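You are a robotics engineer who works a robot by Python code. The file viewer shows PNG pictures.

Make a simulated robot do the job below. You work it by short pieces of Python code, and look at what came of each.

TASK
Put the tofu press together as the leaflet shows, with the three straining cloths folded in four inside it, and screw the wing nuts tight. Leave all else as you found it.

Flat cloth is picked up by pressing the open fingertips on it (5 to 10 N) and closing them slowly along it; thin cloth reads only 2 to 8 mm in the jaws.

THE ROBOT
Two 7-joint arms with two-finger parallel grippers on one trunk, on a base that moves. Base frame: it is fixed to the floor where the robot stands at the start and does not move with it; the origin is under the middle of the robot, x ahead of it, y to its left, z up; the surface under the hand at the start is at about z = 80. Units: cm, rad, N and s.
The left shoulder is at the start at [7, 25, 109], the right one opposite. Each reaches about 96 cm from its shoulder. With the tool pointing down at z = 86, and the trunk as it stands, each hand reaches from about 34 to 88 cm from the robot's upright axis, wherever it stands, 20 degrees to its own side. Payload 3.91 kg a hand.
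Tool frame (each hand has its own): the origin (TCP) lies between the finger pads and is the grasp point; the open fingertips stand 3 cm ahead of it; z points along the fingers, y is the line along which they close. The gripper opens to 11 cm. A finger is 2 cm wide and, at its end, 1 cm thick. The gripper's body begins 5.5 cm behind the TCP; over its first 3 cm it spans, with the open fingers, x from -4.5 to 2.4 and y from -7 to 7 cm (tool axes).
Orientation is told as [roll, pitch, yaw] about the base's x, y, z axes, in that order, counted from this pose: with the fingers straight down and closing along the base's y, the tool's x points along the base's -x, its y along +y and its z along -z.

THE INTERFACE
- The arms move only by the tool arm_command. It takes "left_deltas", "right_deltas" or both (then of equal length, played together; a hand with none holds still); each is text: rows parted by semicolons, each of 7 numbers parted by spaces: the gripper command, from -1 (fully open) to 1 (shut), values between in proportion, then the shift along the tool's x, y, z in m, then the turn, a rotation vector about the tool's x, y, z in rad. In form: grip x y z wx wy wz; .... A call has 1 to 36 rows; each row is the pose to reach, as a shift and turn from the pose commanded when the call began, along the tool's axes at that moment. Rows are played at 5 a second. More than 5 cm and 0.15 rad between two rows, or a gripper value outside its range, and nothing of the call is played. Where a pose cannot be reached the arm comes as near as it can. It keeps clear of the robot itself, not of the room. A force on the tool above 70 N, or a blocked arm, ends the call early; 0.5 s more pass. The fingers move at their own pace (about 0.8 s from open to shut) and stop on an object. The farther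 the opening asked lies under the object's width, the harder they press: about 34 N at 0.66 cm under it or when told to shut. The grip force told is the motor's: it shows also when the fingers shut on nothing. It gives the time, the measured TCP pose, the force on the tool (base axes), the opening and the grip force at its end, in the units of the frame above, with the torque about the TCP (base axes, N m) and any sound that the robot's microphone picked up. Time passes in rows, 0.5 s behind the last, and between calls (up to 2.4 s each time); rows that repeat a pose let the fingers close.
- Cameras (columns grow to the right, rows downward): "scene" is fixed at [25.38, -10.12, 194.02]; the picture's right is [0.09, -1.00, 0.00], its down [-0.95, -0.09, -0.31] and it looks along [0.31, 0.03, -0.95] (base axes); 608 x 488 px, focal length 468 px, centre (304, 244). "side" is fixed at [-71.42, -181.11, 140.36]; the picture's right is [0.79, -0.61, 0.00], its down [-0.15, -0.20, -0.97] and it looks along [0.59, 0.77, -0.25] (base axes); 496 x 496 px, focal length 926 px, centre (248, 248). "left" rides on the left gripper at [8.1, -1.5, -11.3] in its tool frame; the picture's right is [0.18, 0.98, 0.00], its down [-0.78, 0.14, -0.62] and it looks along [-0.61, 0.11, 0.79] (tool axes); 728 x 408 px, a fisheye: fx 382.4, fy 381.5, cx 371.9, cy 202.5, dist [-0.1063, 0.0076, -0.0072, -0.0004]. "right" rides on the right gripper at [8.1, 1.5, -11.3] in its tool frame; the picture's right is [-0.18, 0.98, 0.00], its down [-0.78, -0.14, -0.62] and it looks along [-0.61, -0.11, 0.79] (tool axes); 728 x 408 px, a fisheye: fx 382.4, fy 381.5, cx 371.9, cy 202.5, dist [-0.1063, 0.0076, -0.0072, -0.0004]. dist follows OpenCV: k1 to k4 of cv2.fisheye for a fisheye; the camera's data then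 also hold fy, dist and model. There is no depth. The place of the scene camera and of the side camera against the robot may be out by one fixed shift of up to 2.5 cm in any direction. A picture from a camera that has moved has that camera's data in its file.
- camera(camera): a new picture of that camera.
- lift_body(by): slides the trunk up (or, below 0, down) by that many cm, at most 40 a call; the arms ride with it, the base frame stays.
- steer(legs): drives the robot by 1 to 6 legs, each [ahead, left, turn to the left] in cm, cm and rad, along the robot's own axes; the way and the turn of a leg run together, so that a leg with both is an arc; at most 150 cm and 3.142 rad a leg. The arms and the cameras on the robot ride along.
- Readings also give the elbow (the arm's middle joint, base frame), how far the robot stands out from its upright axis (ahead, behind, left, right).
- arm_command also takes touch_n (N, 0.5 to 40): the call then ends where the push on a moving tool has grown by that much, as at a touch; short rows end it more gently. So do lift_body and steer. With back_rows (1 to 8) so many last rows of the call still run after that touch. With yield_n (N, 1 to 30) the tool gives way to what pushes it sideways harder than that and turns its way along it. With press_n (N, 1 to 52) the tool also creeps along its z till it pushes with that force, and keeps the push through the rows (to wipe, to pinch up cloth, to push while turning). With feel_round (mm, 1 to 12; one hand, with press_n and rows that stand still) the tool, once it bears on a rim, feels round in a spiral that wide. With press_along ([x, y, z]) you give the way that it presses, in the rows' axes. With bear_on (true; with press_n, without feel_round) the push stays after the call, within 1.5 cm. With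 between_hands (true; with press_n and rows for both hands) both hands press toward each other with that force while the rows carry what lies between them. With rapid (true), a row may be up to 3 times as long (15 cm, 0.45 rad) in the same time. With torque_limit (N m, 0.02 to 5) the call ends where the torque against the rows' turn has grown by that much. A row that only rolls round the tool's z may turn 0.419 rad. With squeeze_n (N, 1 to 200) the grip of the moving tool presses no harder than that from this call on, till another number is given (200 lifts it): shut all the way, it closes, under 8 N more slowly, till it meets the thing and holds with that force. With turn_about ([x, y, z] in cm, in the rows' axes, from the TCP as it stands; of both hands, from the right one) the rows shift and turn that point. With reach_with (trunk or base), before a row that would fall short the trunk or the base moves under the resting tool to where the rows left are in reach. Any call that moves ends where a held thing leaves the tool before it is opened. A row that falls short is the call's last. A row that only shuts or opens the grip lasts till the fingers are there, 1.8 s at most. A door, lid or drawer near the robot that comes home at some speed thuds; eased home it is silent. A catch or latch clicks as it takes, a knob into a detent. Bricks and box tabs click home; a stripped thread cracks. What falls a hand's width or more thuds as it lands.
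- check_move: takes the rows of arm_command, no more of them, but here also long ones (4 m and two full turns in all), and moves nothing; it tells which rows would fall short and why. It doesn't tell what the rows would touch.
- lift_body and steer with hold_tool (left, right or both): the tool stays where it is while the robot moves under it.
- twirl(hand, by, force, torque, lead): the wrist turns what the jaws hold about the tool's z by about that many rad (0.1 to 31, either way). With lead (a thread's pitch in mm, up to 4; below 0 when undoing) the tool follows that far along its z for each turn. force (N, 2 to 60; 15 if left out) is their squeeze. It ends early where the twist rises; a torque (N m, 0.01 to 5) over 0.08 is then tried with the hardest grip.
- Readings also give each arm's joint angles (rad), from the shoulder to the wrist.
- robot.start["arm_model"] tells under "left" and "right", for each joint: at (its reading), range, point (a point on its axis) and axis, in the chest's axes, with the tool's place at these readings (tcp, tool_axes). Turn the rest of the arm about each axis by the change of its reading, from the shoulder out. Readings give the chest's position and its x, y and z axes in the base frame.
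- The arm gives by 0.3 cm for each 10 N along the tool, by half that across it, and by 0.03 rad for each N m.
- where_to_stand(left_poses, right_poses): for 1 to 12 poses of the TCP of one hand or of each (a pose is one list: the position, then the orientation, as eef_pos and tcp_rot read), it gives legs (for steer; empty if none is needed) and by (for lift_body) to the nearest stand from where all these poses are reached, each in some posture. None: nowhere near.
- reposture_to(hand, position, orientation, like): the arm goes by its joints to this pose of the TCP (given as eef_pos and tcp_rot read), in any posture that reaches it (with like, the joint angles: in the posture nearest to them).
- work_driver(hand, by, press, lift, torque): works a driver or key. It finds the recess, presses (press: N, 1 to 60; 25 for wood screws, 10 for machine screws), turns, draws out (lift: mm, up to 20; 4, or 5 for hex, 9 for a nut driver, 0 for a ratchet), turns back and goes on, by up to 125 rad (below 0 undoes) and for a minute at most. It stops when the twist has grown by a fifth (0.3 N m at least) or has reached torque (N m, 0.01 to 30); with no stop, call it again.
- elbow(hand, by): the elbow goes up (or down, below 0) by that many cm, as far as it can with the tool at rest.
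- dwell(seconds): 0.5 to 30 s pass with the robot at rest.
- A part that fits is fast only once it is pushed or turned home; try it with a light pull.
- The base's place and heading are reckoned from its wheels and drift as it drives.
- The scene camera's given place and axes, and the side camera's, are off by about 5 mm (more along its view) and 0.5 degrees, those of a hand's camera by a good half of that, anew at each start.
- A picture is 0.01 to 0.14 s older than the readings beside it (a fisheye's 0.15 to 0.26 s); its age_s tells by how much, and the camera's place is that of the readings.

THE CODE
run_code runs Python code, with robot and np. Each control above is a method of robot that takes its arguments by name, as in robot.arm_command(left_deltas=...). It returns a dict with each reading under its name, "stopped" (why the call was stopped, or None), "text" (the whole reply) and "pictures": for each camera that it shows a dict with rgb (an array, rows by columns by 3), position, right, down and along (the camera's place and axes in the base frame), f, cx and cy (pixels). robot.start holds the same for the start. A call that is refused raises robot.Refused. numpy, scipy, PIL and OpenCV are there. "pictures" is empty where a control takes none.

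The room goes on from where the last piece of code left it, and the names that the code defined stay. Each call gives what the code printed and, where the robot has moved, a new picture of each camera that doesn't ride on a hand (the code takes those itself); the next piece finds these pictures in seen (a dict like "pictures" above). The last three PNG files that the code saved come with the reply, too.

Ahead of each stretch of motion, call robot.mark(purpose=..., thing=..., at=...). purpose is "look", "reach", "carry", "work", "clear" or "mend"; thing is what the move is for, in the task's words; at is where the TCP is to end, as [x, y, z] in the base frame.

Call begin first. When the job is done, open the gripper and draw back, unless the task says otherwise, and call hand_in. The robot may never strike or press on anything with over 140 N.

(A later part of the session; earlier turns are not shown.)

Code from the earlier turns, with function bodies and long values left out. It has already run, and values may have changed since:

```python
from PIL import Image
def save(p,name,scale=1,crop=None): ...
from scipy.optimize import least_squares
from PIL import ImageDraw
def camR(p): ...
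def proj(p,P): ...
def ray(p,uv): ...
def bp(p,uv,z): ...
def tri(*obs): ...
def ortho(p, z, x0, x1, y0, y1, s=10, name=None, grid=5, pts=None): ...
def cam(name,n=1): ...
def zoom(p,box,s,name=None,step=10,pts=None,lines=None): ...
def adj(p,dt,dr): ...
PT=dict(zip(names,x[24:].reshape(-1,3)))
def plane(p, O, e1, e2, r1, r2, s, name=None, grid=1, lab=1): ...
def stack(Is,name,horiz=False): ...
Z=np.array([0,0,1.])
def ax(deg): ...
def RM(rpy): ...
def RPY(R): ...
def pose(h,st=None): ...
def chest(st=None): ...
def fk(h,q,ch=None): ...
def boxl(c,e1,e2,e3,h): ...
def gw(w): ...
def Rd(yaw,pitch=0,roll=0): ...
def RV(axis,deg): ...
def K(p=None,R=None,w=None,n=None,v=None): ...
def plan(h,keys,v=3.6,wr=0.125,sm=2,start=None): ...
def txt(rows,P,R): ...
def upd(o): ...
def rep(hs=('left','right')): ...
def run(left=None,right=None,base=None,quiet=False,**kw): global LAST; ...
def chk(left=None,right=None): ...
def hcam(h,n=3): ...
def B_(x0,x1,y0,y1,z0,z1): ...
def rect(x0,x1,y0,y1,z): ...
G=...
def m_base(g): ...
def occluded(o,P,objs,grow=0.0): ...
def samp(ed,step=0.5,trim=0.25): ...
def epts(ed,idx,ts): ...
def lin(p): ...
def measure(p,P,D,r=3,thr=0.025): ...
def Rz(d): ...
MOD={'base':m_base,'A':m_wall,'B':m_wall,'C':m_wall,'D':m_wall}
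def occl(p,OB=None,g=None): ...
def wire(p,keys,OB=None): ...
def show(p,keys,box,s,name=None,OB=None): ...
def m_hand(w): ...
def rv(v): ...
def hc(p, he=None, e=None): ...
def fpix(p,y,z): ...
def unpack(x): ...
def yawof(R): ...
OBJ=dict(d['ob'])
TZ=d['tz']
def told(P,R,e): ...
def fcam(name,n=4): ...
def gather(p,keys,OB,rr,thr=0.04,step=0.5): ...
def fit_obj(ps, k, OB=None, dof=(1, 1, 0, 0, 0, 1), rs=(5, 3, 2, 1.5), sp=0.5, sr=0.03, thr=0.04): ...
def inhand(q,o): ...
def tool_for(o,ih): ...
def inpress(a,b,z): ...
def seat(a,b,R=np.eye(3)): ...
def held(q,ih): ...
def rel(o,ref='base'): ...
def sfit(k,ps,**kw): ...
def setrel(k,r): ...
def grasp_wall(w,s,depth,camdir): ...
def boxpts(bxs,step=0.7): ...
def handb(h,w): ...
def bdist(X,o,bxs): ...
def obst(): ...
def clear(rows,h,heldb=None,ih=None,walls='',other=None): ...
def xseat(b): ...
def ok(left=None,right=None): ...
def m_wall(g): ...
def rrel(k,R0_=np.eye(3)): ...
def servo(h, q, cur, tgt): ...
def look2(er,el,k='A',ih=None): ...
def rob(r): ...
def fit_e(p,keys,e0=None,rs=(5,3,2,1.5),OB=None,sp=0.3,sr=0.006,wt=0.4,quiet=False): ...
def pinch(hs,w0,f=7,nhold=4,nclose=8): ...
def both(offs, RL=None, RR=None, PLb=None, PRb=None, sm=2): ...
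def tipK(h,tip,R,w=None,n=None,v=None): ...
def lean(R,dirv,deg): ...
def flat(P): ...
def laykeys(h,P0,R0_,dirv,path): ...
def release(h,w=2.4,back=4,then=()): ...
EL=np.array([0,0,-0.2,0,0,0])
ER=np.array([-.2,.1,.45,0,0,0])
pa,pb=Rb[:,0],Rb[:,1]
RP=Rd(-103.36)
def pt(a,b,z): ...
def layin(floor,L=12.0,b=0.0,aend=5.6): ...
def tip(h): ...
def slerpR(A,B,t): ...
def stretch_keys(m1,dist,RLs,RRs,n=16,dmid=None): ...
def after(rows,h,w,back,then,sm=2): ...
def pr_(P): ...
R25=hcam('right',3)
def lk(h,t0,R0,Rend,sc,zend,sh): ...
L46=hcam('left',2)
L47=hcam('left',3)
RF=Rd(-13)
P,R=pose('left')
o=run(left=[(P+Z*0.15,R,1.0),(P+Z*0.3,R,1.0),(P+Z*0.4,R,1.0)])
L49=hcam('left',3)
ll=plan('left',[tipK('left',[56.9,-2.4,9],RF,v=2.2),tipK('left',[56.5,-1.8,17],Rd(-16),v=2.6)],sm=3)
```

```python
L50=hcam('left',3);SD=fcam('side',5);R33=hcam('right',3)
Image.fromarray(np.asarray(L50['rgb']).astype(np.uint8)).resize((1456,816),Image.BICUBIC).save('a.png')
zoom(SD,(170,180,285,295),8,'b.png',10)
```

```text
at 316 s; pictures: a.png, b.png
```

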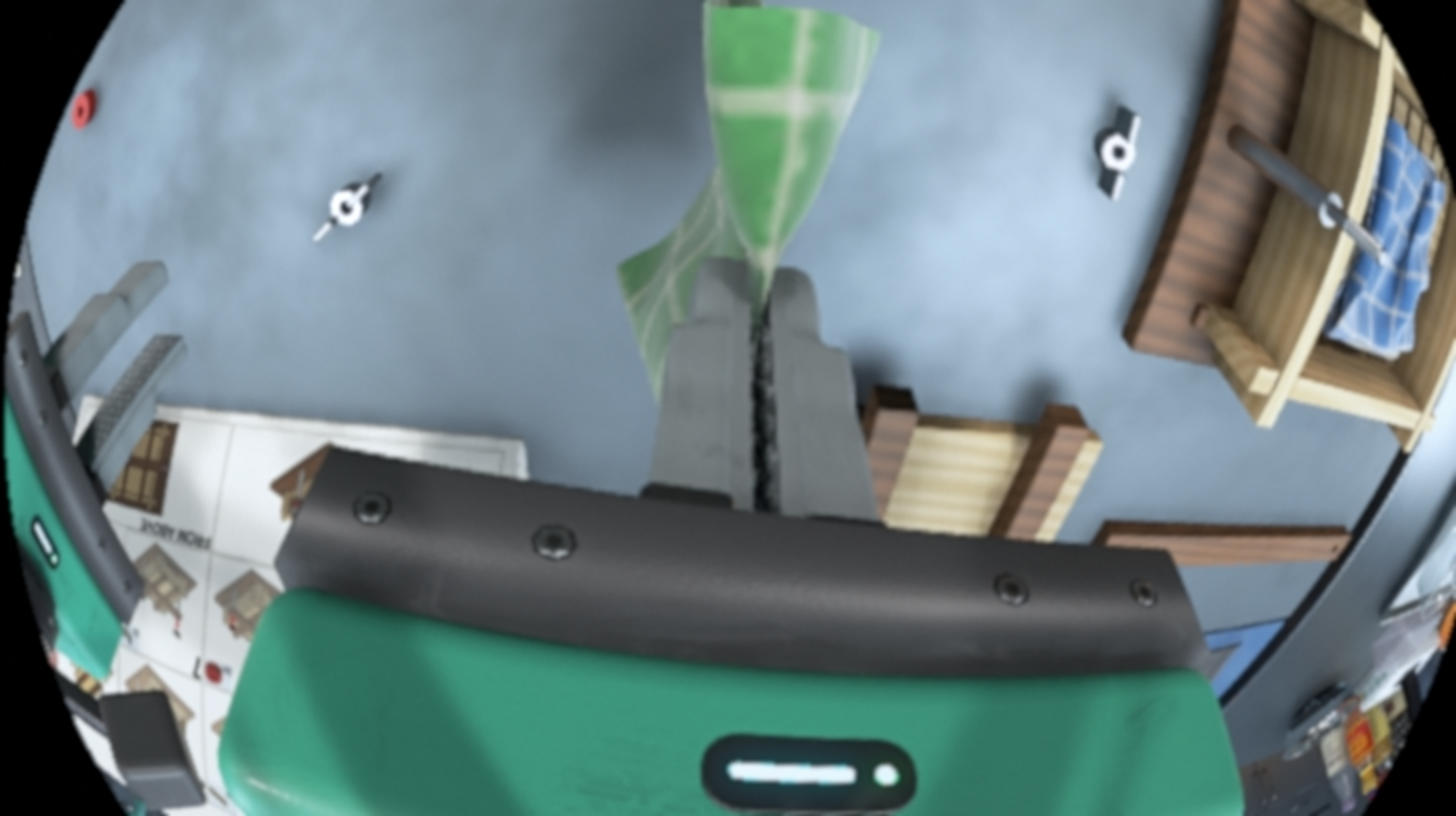

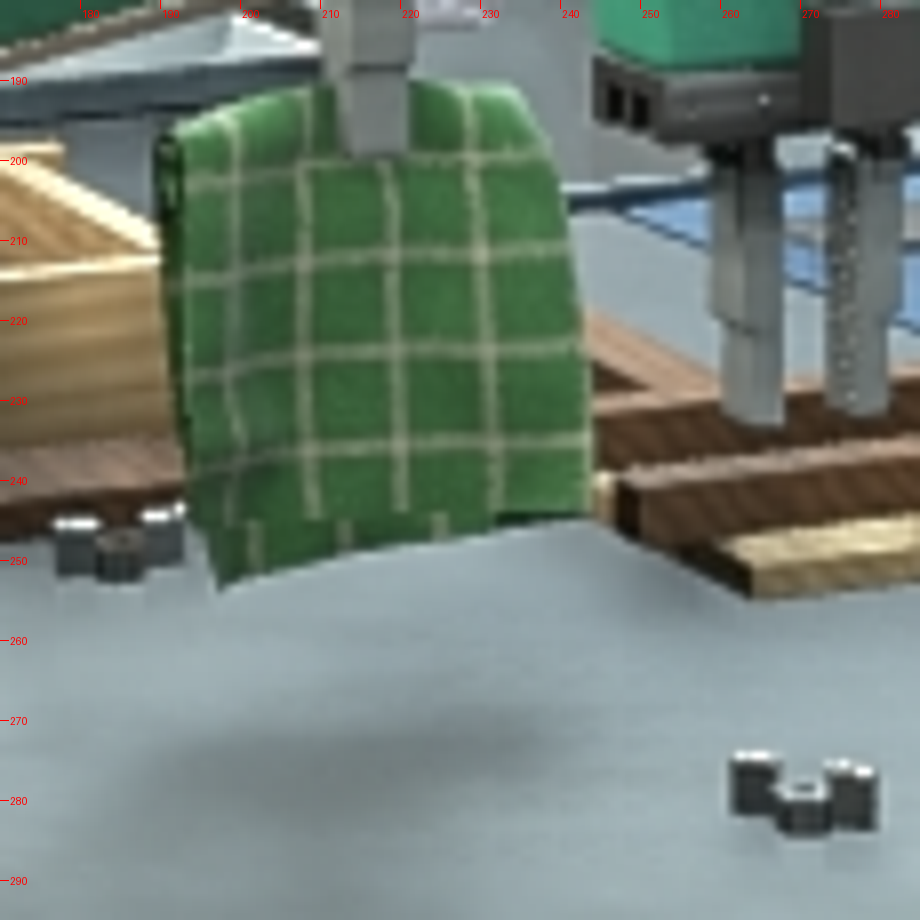

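```python
ks=[tipK('left',[53,7,23],Rd(-60),n=6.5),tipK('left',pt(-7,-15,24),Rd(-98),n=6),tipK('left',pt(-6,-2,23.5),RP,n=5),tipK('left',pt(-5.8,0.6,20.3),RP,n=2.5)]+layin(4.7,L=12.0,b=0.6,aend=5.3)
ll=plan('left',ks,sm=2)
rr=plan('right',[K(n=3),tipK('right',[44.8,-42.75,7],Rd(-70),5,n=12)])
clear(ll,'left',walls='ABCD');print(len(ll));assert ok(ll,rr)
robot.mark(purpose='carry',thing='green straining cloth',at=[float(v) for v in ll[-1][0]])
run(left=ll,right=rr)
L51=hcam('left',3);R34=hcam('right',4)
Image.fromarray(np.asarray(L51['rgb']).astype(np.uint8)).resize((1456,816),Image.BICUBIC).save('a.png')
Image.fromarray(np.asarray(R34['rgb']).astype(np.uint8)).resize((1456,816),Image.BICUBIC).save('b.png')
```

```text
{'hand-B': (2.4, 34)}
35
["left joints allow a turn about the tool's z of: [1.571, -4.363]", "right joints allow a turn about the tool's z of: [4.189, -1.745]"]
t 323.8 rows 35
left p [66.42 36.11 89.4 ] rpy [ -10.     0.2 -103.5] F [0.7, -0.5, 0.4] T [0.06, 0.1, 0.04] w 0.25 gf 34.1 q [ 1.78  0.77 -1.95  1.33  1.82 -1.56 -1.3 ]
right p [ 44.81 -42.66  89.85] rpy [  0.4   0.  -70.1] F [0.5, 0.0, -0.1] T [0.01, 0.07, 0.0] w 5.09 gf 0.1 q [ 2.02  1.42 -2.05  2.12 -1.54  1.5  -1.24]
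at 324 s; pictures: scene, side, a.png, b.png
```

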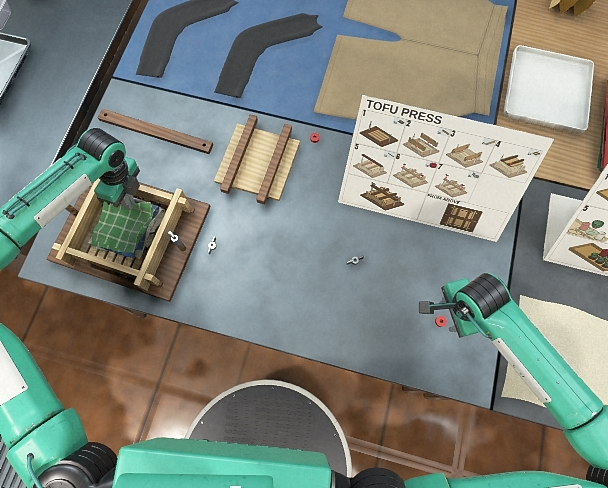

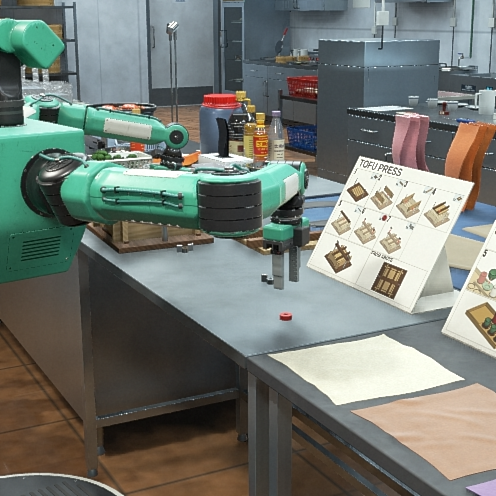

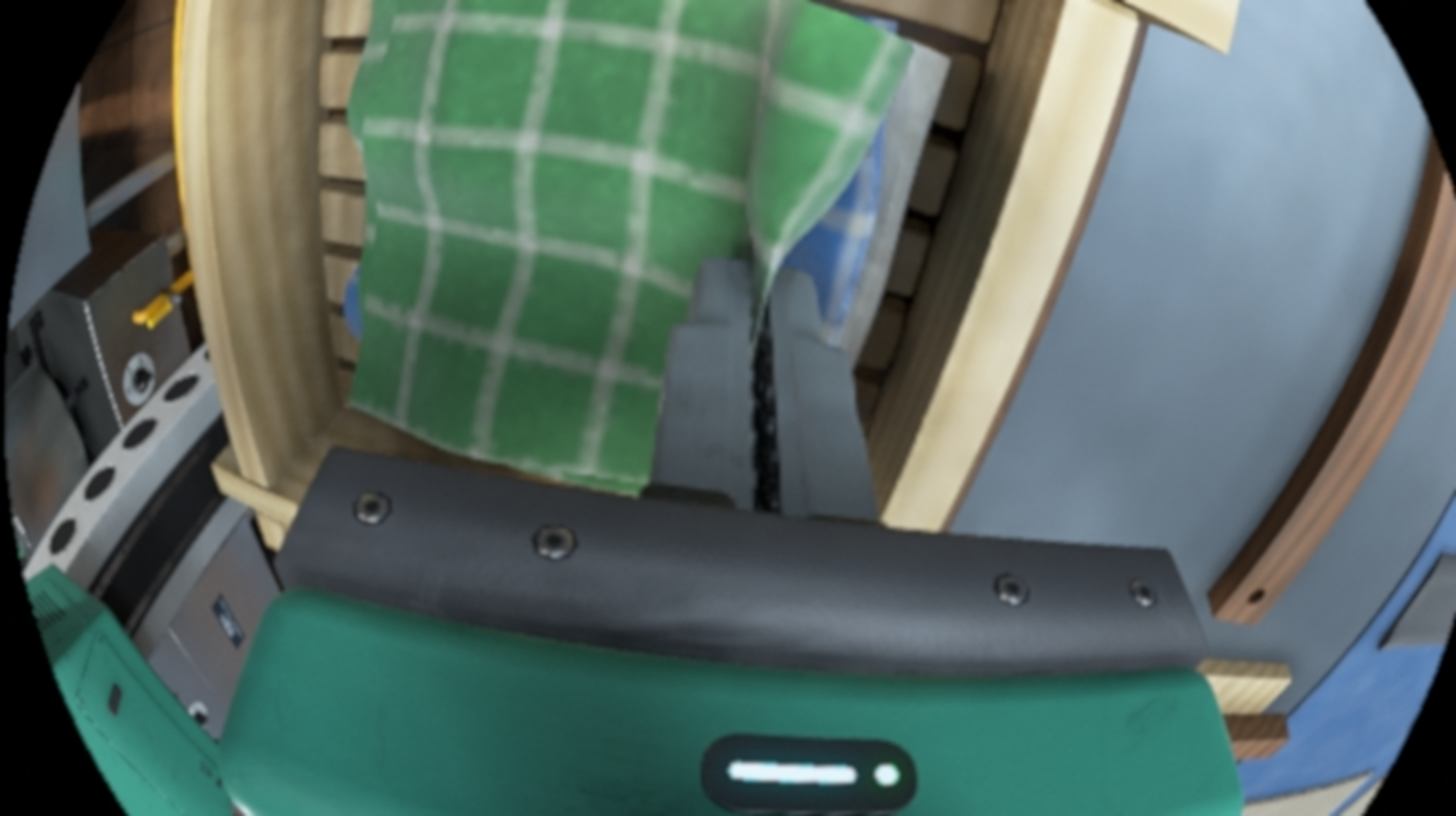

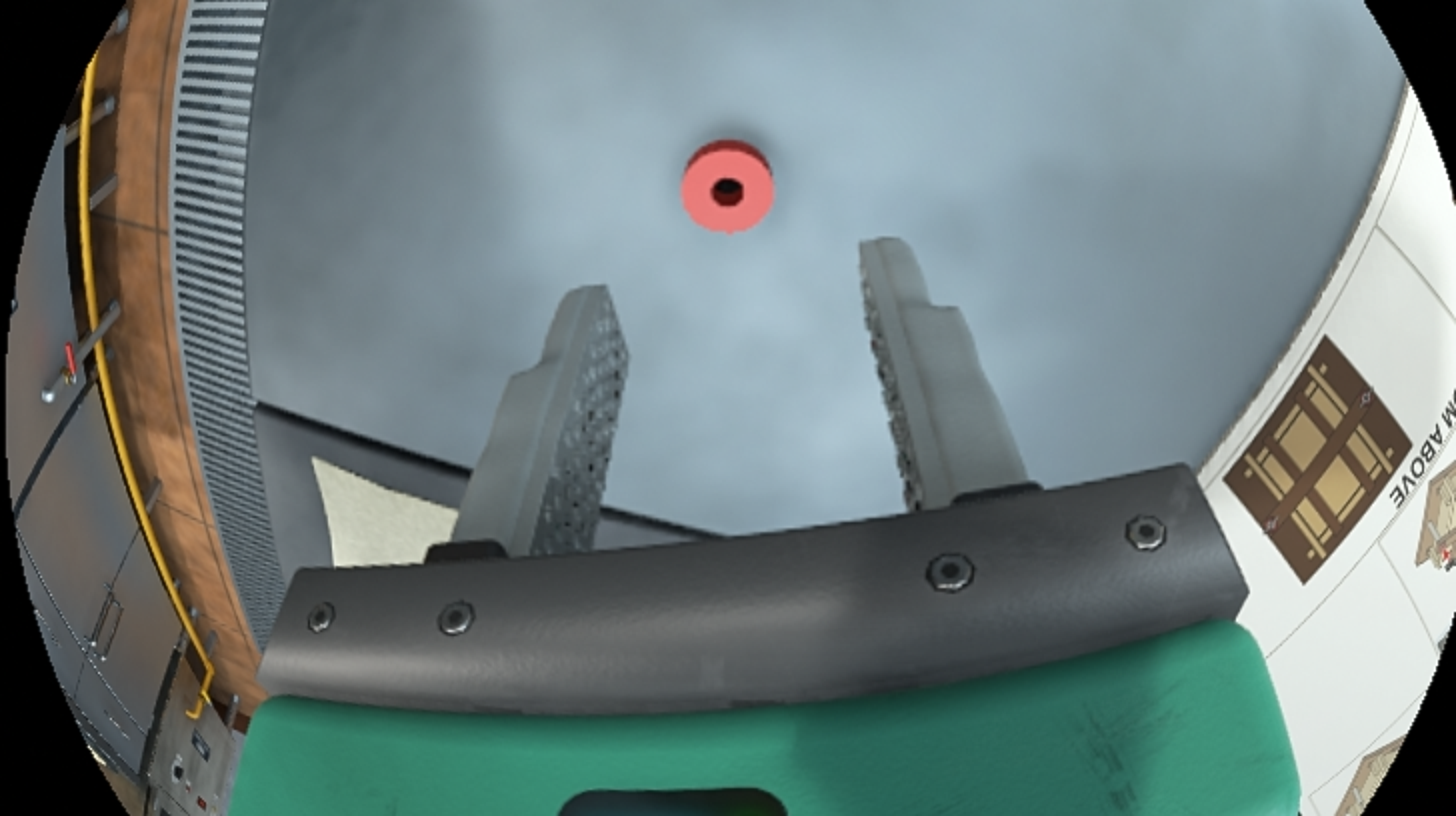

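```python
P,R=pose('left')
ll=[(P+pa*0.1,R,gw(2.4))]*2+plan('left',[K(P+pa*0.9+Z*0.4,n=1.5),K(P+pa*1.8+Z*2.2,n=1.5),K(P+pa*1.5+Z*5,n=1.5),tipK('left',pt(1,2,16),RP,3.4,n=4)],start=(P+pa*0.1,R,gw(2.4)),sm=2)
clear(ll,'left',walls='ABCD');assert ok(ll)
robot.mark(purpose='clear',thing='green straining cloth',at=[float(v) for v in ll[-1][0]])
run(left=ll)
L52=hcam('left',4);S=fcam('scene',4)
Image.fromarray(np.asarray(L52['rgb']).astype(np.uint8)).resize((1456,816),Image.BICUBIC).save('a.png')
zoom(S,(50,160,200,300),6,'b.png',0)
```

```text
{'hand-B': (0.3, 5)}
["left joints allow a turn about the tool's z of: [1.745, -4.363]"]
t 327.2 rows 13
left p [61.92 38.7  99.56] rpy [   0.1    0.  -103.5] F [0.1, -0.2, -0.1] T [0.04, 0.03, 0.02] w 3.47 gf 0.0 q [ 1.98  0.97 -1.91  1.58  1.8  -1.58 -1.24]
at 327 s; pictures: scene, side, a.png, b.png
```

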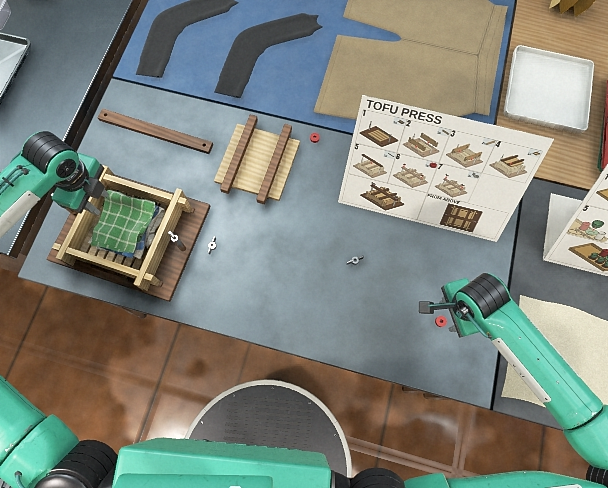

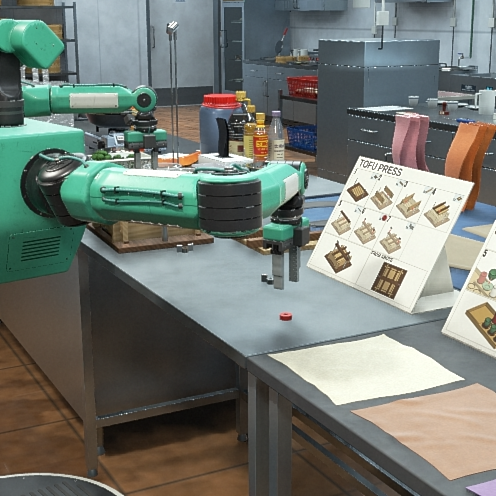

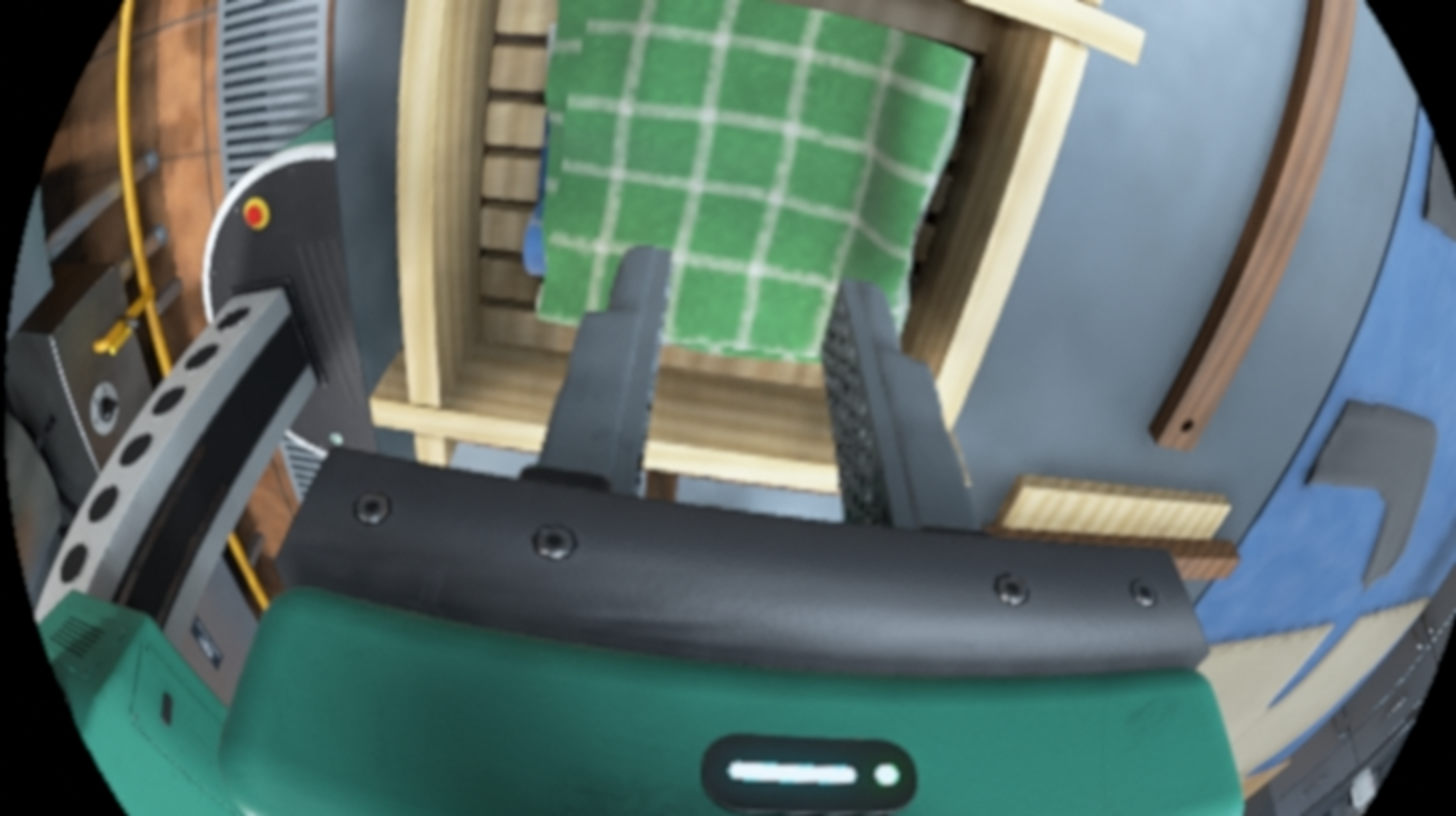

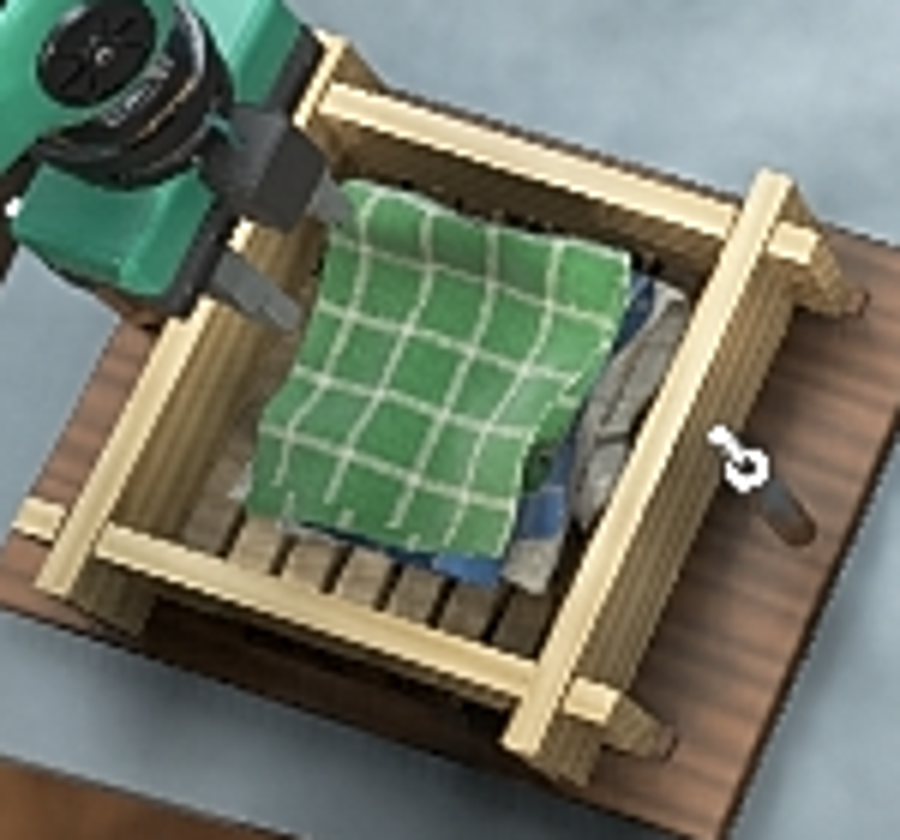

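```python
l52=hc(L52,None,EL)
for a,b in [((486.5,28.5),(107.5,190.3)),((443,36),(109.3,201.2)),((395.5,64.5),(115.8,213.5)),((353,56.5),(113.5,225.5))]:
    X_,e=tri((l52,a),(S,b));print(X_,X_[2]-82.19,e)
print(G,PT,MOD.keys(),OBJ.keys())
```

```text
[69.32 42.5  87.05] 4.855912945557321 [0.11, 0.11]
[66.57 41.68 86.48] 4.28781681855736 [0.04, 0.04]
[63.46 39.51 86.18] 3.9878639836908434 [0.05, 0.05]
[60.61 39.93 85.09] 2.899873136635591 [0.07, 0.07]
{'bx': np.float64(13.341373112730736), 'by': np.float64(16.710087102894676), 'bt': np.float64(1.909482769635429), 's': np.float64(9.253433753689457), 'sh': np.float64(1.031492564738988), 'gap': np.float64(0.49488367798129645), 'rib0': 11.0, 'ribw': 0.6, 'ribl': 4.95, 'rh': 0.5, 'st0': 13.0, 'post': 14.8, 'wl': np.float64(12.852651725810926), 'wh': 6.0, 'wt': 0.705, 'n0': np.float64(9.349927255797352), 'n1': np.float64(10.94334101393377)} {'bFR': array([69.59, 17.6 , 82.07]), 'bFRb': array([69.8 , 17.86, 80.44]), 'bNR': array([43.63, 23.5 , 82.06]), 'bNL': array([51.31, 56.03, 82.05]), 'bFL': array([77.23, 49.84, 82.06]), 'sFR': array([67.21, 25.72, 83.22]), 'sNR': array([49.16, 29.62, 83.7 ]), 'sNL': array([53.6 , 47.91, 83.16]), 'pRt': array([56.97, 22.46, 94.59]), 'pRs': array([57.02, 22.43, 90.41]), 'nut1': array([58.8 , 15.45, 81.49]), 'nut2': array([ 57.96, -21.09,  81.61]), 'wFL': array([70.5 ,  8.79, 80.31]), 'wFR': array([ 64.48, -18.97,  80.35]), 'wNR': array([ 37.09, -13.74,  80.38]), 'stFR': array([67.33, 21.52, 82.84]), 'stNL': array([53.56, 52.2 , 83.05]), 'red1': array([ 44.58, -42.65,  81.4 ]), 'red2': array([92.31, -8.11, 81.26]), 'barR': array([87.04, 21.82, 81.66]), 'barL': array([93.9 , 50.64, 81.92]), 'Abr': array([75.77, 27.28, 80.44]), 'Bbr': array([79.63, 23.17, 80.44]), 'Cbl': array([71.64, -5.16, 80.42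]), 'Cbr': array([ 67.  , -30.43,  80.43]), 'gc': array([ 50.12, -32.7 ,  80.44]), 'lfTL': array([ 88.46, -18.43, 106.76]), 'lfTR': array([ 81.1 , -59.73, 106.63]), 'lfBR': array([ 66.28, -57.15,  80.52])} dict_keys(['base', 'A', 'B', 'C', 'D']) dict_keys(['base', 'A', 'B', 'C', 'D'])
at 327 s; pictures: none, as the robot has not moved
```

```python
S=fcam('scene',8)
zoom(S,(205,105,325,215),9,'a.png',10)
zoom(R25,(450,80,720,235),5,'b.png',20)
zoom(L46,(580,10,720,235),5,'c.png',20)
```

```text
at 327 s; pictures: a.png, b.png, c.png
```

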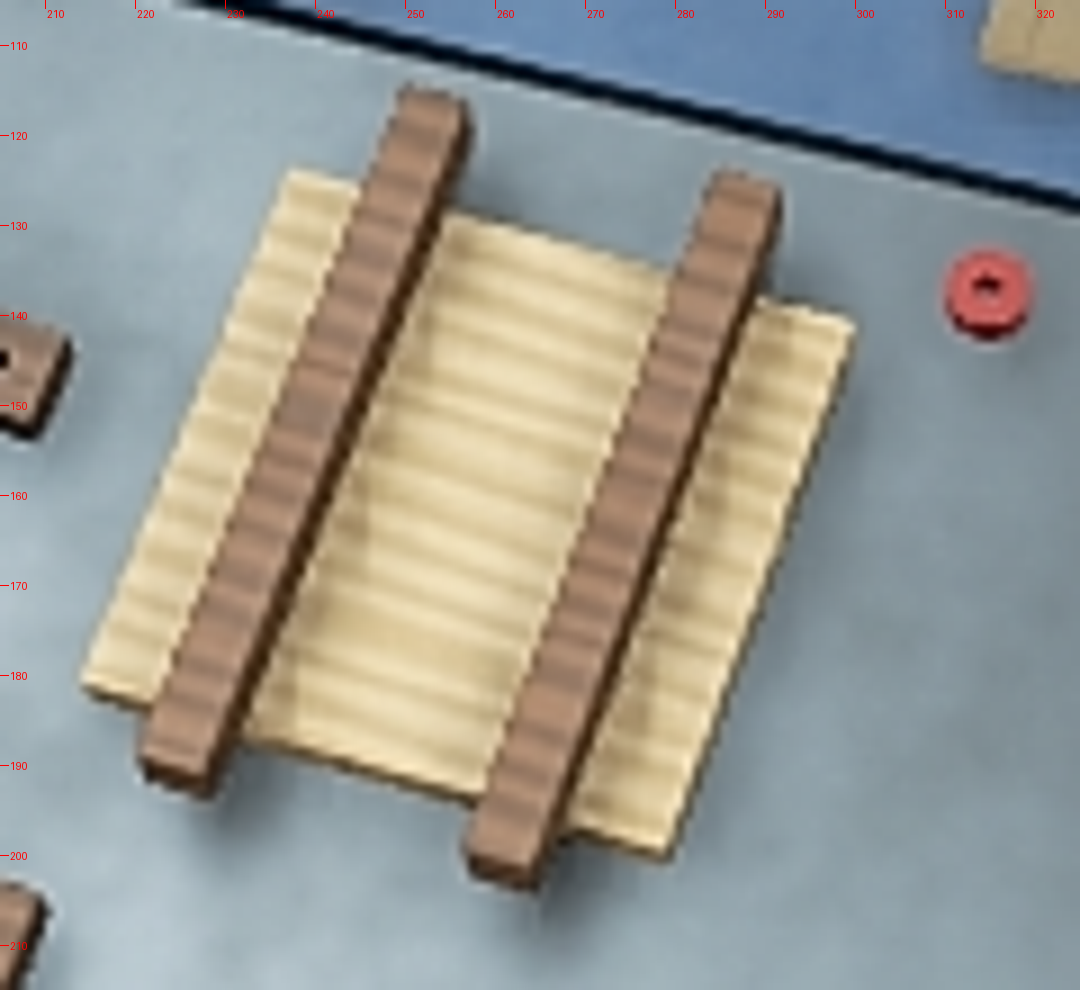

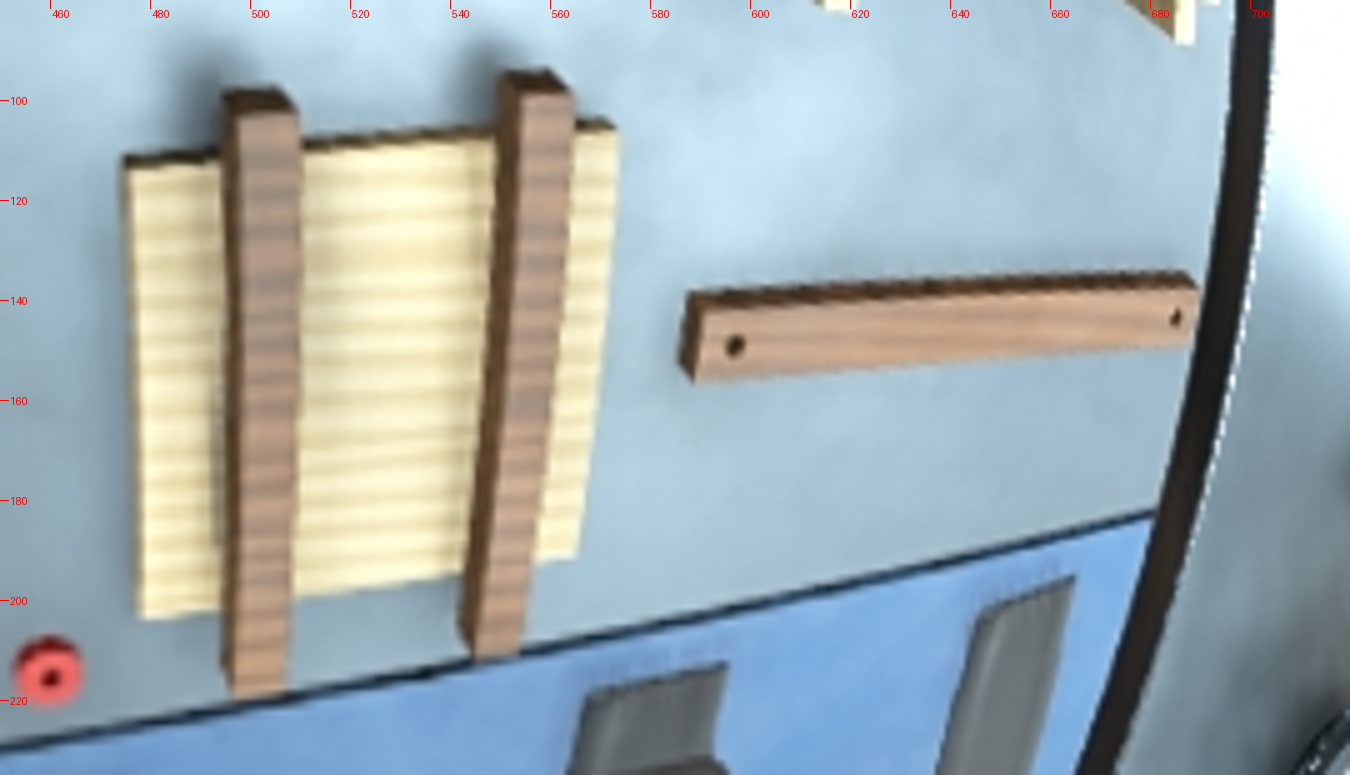

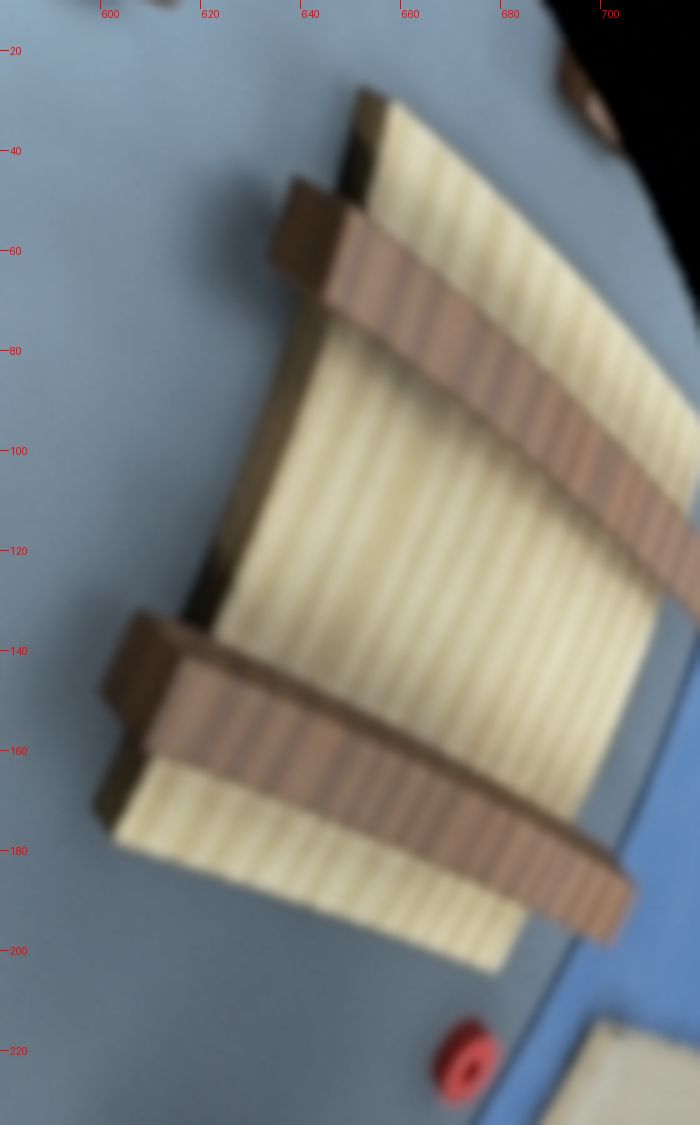

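```python
def boxed(b):
    (x0,y0,z0),(x1,y1,z1)=b
    return rect(x0,x1,y0,y1,z0)+rect(x0,x1,y0,y1,z1)+[((x,y,z0),(x,y,z1)) for x in(x0,x1) for y in(y0,y1)]
def m_lid(g):
    # origin: middle of the plate's top
    bx=[B_(-g['lx'],g['lx'],-g['ly'],g['ly'],-g['lt'],0)]
    for s in(-1,1): bx.append(B_(-g['ll'],g['ll'],s*g['lo']-g['lw'],s*g['lo']+g['lw'],0,g['lh']))
    ed=rect(-g['lx'],g['lx'],-g['ly'],g['ly'],0)+rect(-g['lx'],g['lx'],-g['ly'],g['ly'],-g['lt'])
    for b in bx[1:]: ed+=boxed(b)
    return bx,ed
def m_bar(g):
    # origin: middle of its top, y along it
    b=B_(-g['rw'],g['rw'],-g['rl'],g['rl'],-g['rt'],0);return [b],boxed(b)
G.update(lx=9.2,ly=9.2,lt=1.2,ll=11.7,lo=5.0,lw=1.0,lh=2.0,rw=1.6,rl=16.6,rt=1.5)
MOD['lid']=m_lid;MOD['bar']=m_bar
cs=[bp(S,uv,TZ+1.2) for uv in [(237,123.7),(300,141),(279.3,199.8),(213.8,180.8)]];print(np.array(cs))
c=np.mean(cs,0);d=(cs[0]+cs[1]-cs[2]-cs[3]);yl=np.degrees(np.arctan2(d[1],d[0]));print(c,yl)
OBJ['lid']=(c,Rz(yl));print(OBJ['lid'][1])
d=PT['barL']-PT['barR'];OBJ['bar']=(np.array([*((PT['barL']+PT['barR'])/2)[:2],TZ+1.5]),Rz(np.degrees(np.arctan2(d[1],d[0]))-90))
def fit_shape(ps,k,names,rs=(4,3,2,1.5),zkey=None):
    c0,R0_=OBJ[k];x=np.concatenate([np.zeros(3),[G[n] for n in names],np.zeros(6*len(ps))]);x0=x.copy();nn=len(names)
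    def U(x):
        g=dict(G);g.update(zip(names,x[3:3+nn]));c=c0+np.array([x[0],x[1],0]);c[2]=TZ+g[zkey]
        Q=[hc(p,None,e0+x[3+nn+6*i:9+nn+6*i]) if 'tcp' in p else p for i,(p,e0) in enumerate(ps)]
        return g,(c,Rz(x[2])@R0_),Q
    for rr in rs:
        g,o,Q=U(x);G.update(g);OBJ[k]=o;M=[]
        ed=MOD[k](G)[1];ii,tt=samp(ed,0.5);Pl,D=epts(ed,ii,tt);P=Pl@o[1].T+o[0];D=D@o[1].T
        for q in Q:
            lin(q);m,n,okk=measure(q,P,D,rr if 'tcp' in q else min(rr,2),0.04);okk&=~occluded(np.asarray(q['position']),P,occl(q,OBJ));M.append((okk,m[okk],n[okk]))
        def res(x):
            g,o,Q=U(x);P=epts(MOD[k](g)[1],ii,tt)[0]@o[1].T+o[0]
            E=x[3+nn:].reshape(-1,6)
            return np.concatenate([((proj(q,P[okk])-m)*n).sum(1)/0.8 for q,(okk,m,n) in zip(Q,M)]+[(E[:,:3]/0.05).ravel(),(E[:,3:]/0.001).ravel(),(x[3:3+nn]-x0[3:3+nn])/0.5])
        s=least_squares(res,x,loss='soft_l1',x_scale='jac');x=s.x
    g,o,Q=U(x);G.update(g);OBJ[k]=o;print(k,o[0],yawof(o[1]),{n:round(float(G[n]),2) for n in names},[int(m[0].sum()) for m in M],np.median(np.abs(s.fun))*.8);return Q
Q=fit_shape([(S,None),(SD,None),(R25,ER),(L46,EL),(L50,EL),(L47,EL)],'lid',['lx','ly','lt','ll','lo','lw','lh'],zkey='lt')
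show(Q[0],['lid'],(205,105,325,215),8,'a.png');show(Q[3],['lid'],(580,10,720,235),4,'b.png')
Q=fit_shape([(S,None),(SD,None),(R25,ER),(L52,EL),(L51,EL),(L50,EL)],'bar',['rw','rl','rt'],zkey='rt')
show(Q[3],['bar'],(540,0,720,250),4,'c.png')
```

```text
[[94.51 13.76 81.48]
 [90.61 -4.18 81.48]
 [72.73 -0.34 81.48]
 [76.68 17.62 81.48]]
[83.63  6.72 81.48] -12.164468821066224
[[ 0.98  0.21  0.  ]
 [-0.21  0.98  0.  ]
 [ 0.    0.    1.  ]]
lid [83.64  6.77 81.61] -12.437393016351253 {'lx': 9.12, 'ly': 9.08, 'lt': 1.33, 'll': 11.63, 'lo': 5.01, 'lw': 1.05, 'lh': 2.09} [481, 355, 473, 245, 123, 4] 0.21493282279475734
bar [90.49 36.18 81.72] -13.676412402952131 {'rw': 1.61, 'rl': 16.76, 'rt': 1.44} [219, 91, 218, 110, 57, 145] 0.15114690932386168
at 327 s; pictures: a.png, b.png, c.png
```

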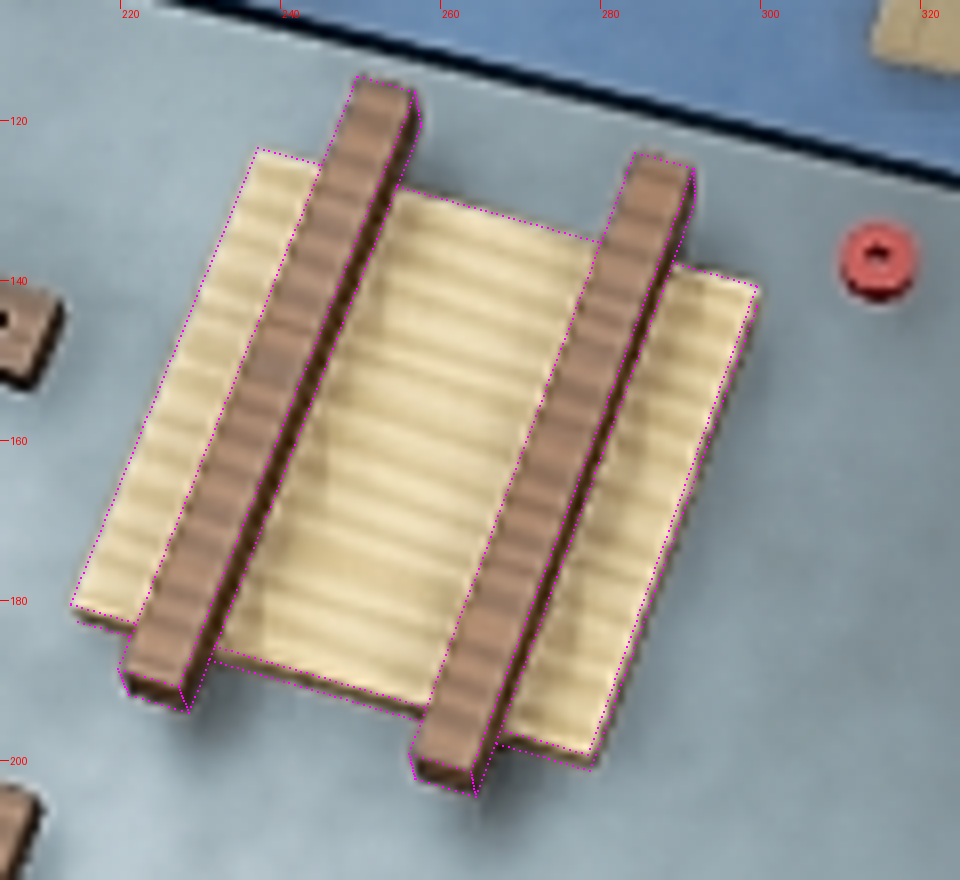

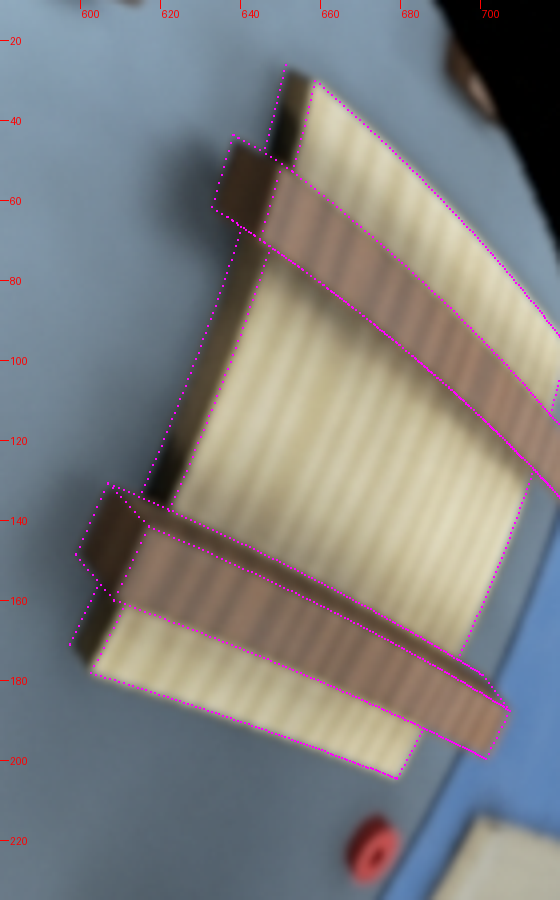

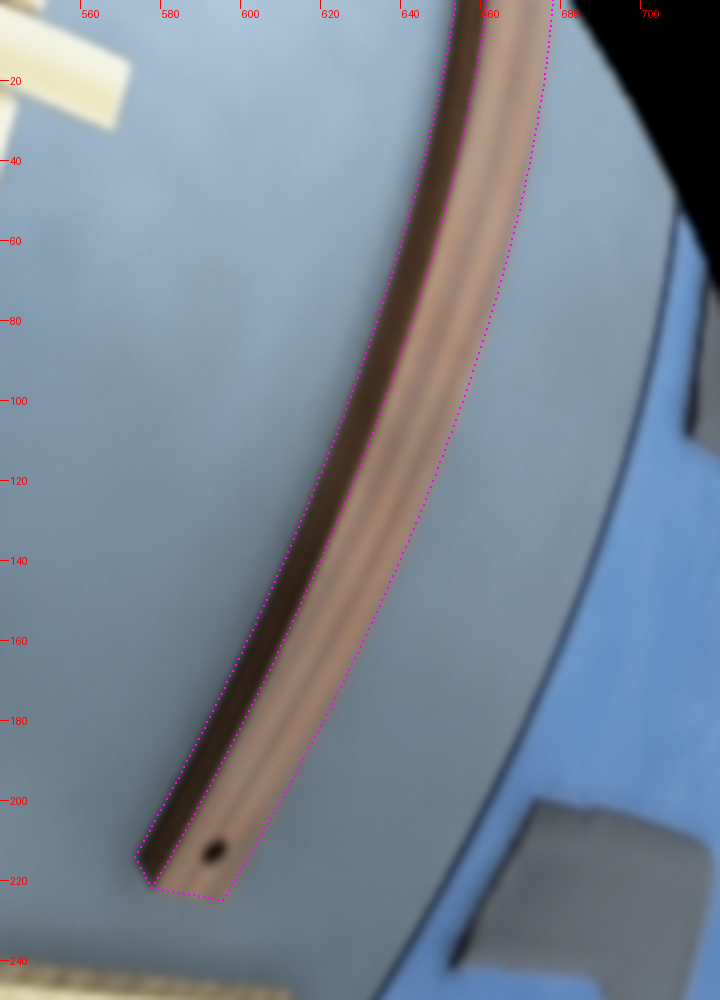

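```python
def circ(c,R,r,z=0,n=48,a0=0,a1=2*np.pi):
    a=np.linspace(a0,a1,n,endpoint=False);P=np.stack([r*np.cos(a),r*np.sin(a),np.full(n,z)],1);D=np.stack([-np.sin(a),np.cos(a),0*a],1)
    return P@R.T+c,D@R.T
def dots(p,P,box,s,name=None):
    I=zoom(p,box,s,None,10);d=ImageDraw.Draw(I)
    for u,v in proj(p,P):
        a,b=(u-box[0])*s,(v-box[1])*s;d.rectangle([a-.8,b-.8,a+.8,b+.8],fill=(0,255,0))
    if name:I.save(name)
    return I
r34=hc(R34,None,ER);lin(r34)
x=np.array([*bp(r34,(364,95),TZ+1.1)[:2],1.4,0.45,1.1])
def sp_pts(x,q):
    c=np.array([x[0],x[1],TZ+x[4]]);d=np.asarray(q['position'])-c;a=np.arctan2(d[1],d[0]);I3=np.eye(3)
    L=[circ(c,I3,x[2]),circ(c,I3,x[3],n=20),circ(c,I3,x[2],-x[4],16,a-1,a+1)]
    return np.vstack([l[0] for l in L]),np.vstack([l[1] for l in L])
for rr in (4,3,2,1.5):
    P,D=sp_pts(x,r34);m,n,k=measure(r34,P,D,rr,0.04)
    s=least_squares(lambda x:((proj(r34,sp_pts(x,r34)[0][k])-m[k])*n[k]).sum(1)/0.5,x,loss='soft_l1');x=s.x
print(x,k.sum(),np.median(abs(s.fun))*.5)
dots(r34,sp_pts(x,r34)[0],(330,60,400,125),12,'a.png')
SP=dict(r=x[2],h=x[4],rh=x[3]);sp1=np.array([x[0],x[1],TZ+x[4]])
zoom(SD,(274,305,298,327),30,'b.png',5,pts=[sp1,sp1-Z*x[4]])
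```

```text
[ 44.26 -42.63   1.29   0.44   0.97] 84 0.10909344355917752
at 327 s; pictures: a.png, b.png
```

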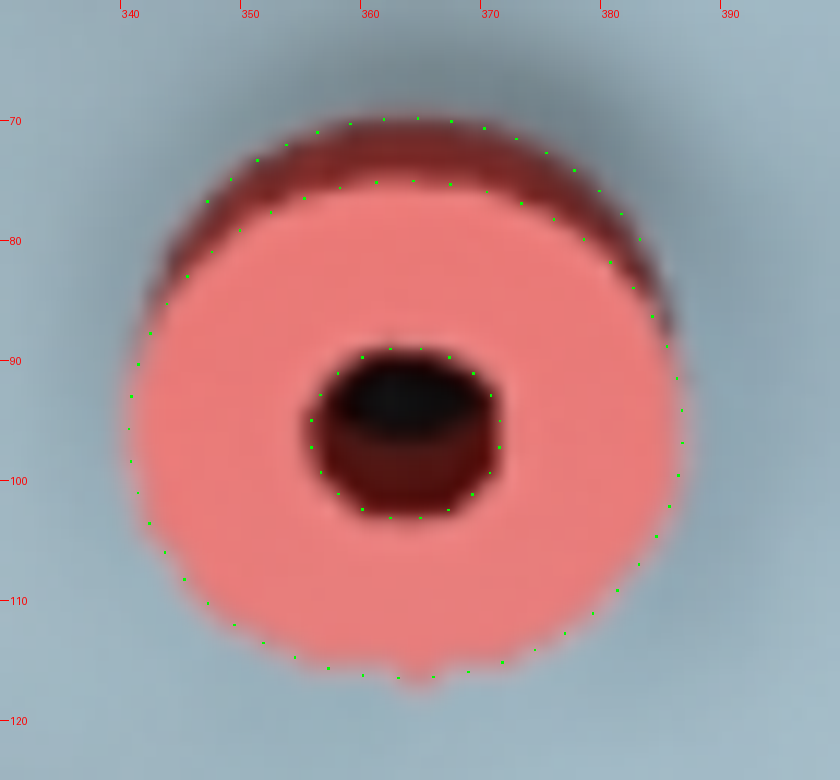

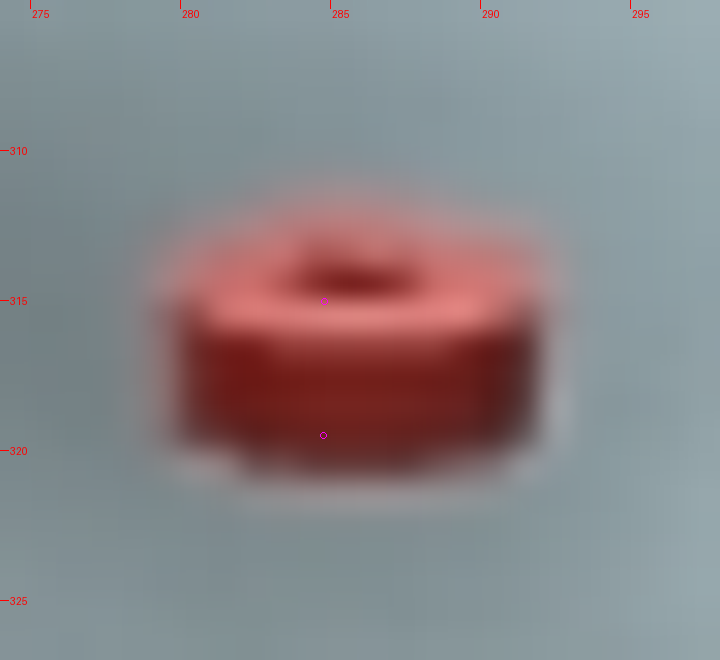

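```python
RS=Rd(-70);Pg=np.array([44.46,-42.73,83.08])
rr=plan('right',[K(Pg+Z*2,RS,4.2,n=2),K(Pg,RS,4.0,n=2)],sm=2)+[(Pg,RS,1.0)]*2
assert ok(right=rr)
robot.mark(purpose='reach',thing='red spacer',at=[float(v) for v in Pg])
run(right=rr)
R35=hcam('right',4)
zoom(R35,(290,80,440,200),8,'a.png',10)
```

```text
["right joints allow a turn about the tool's z of: [4.189, -1.745]"]
t 329.6 rows 8
right p [ 44.37 -42.75  83.06] rpy [ -0.3   0.2 -70.1] F [0.6, -0.1, 0.0] T [0.02, 0.09, 0.0] w 2.47 gf 34.1 q [ 1.95  1.4  -2.17  2.1  -1.63  1.34 -1.23]
at 330 s; pictures: scene, side, a.png
```

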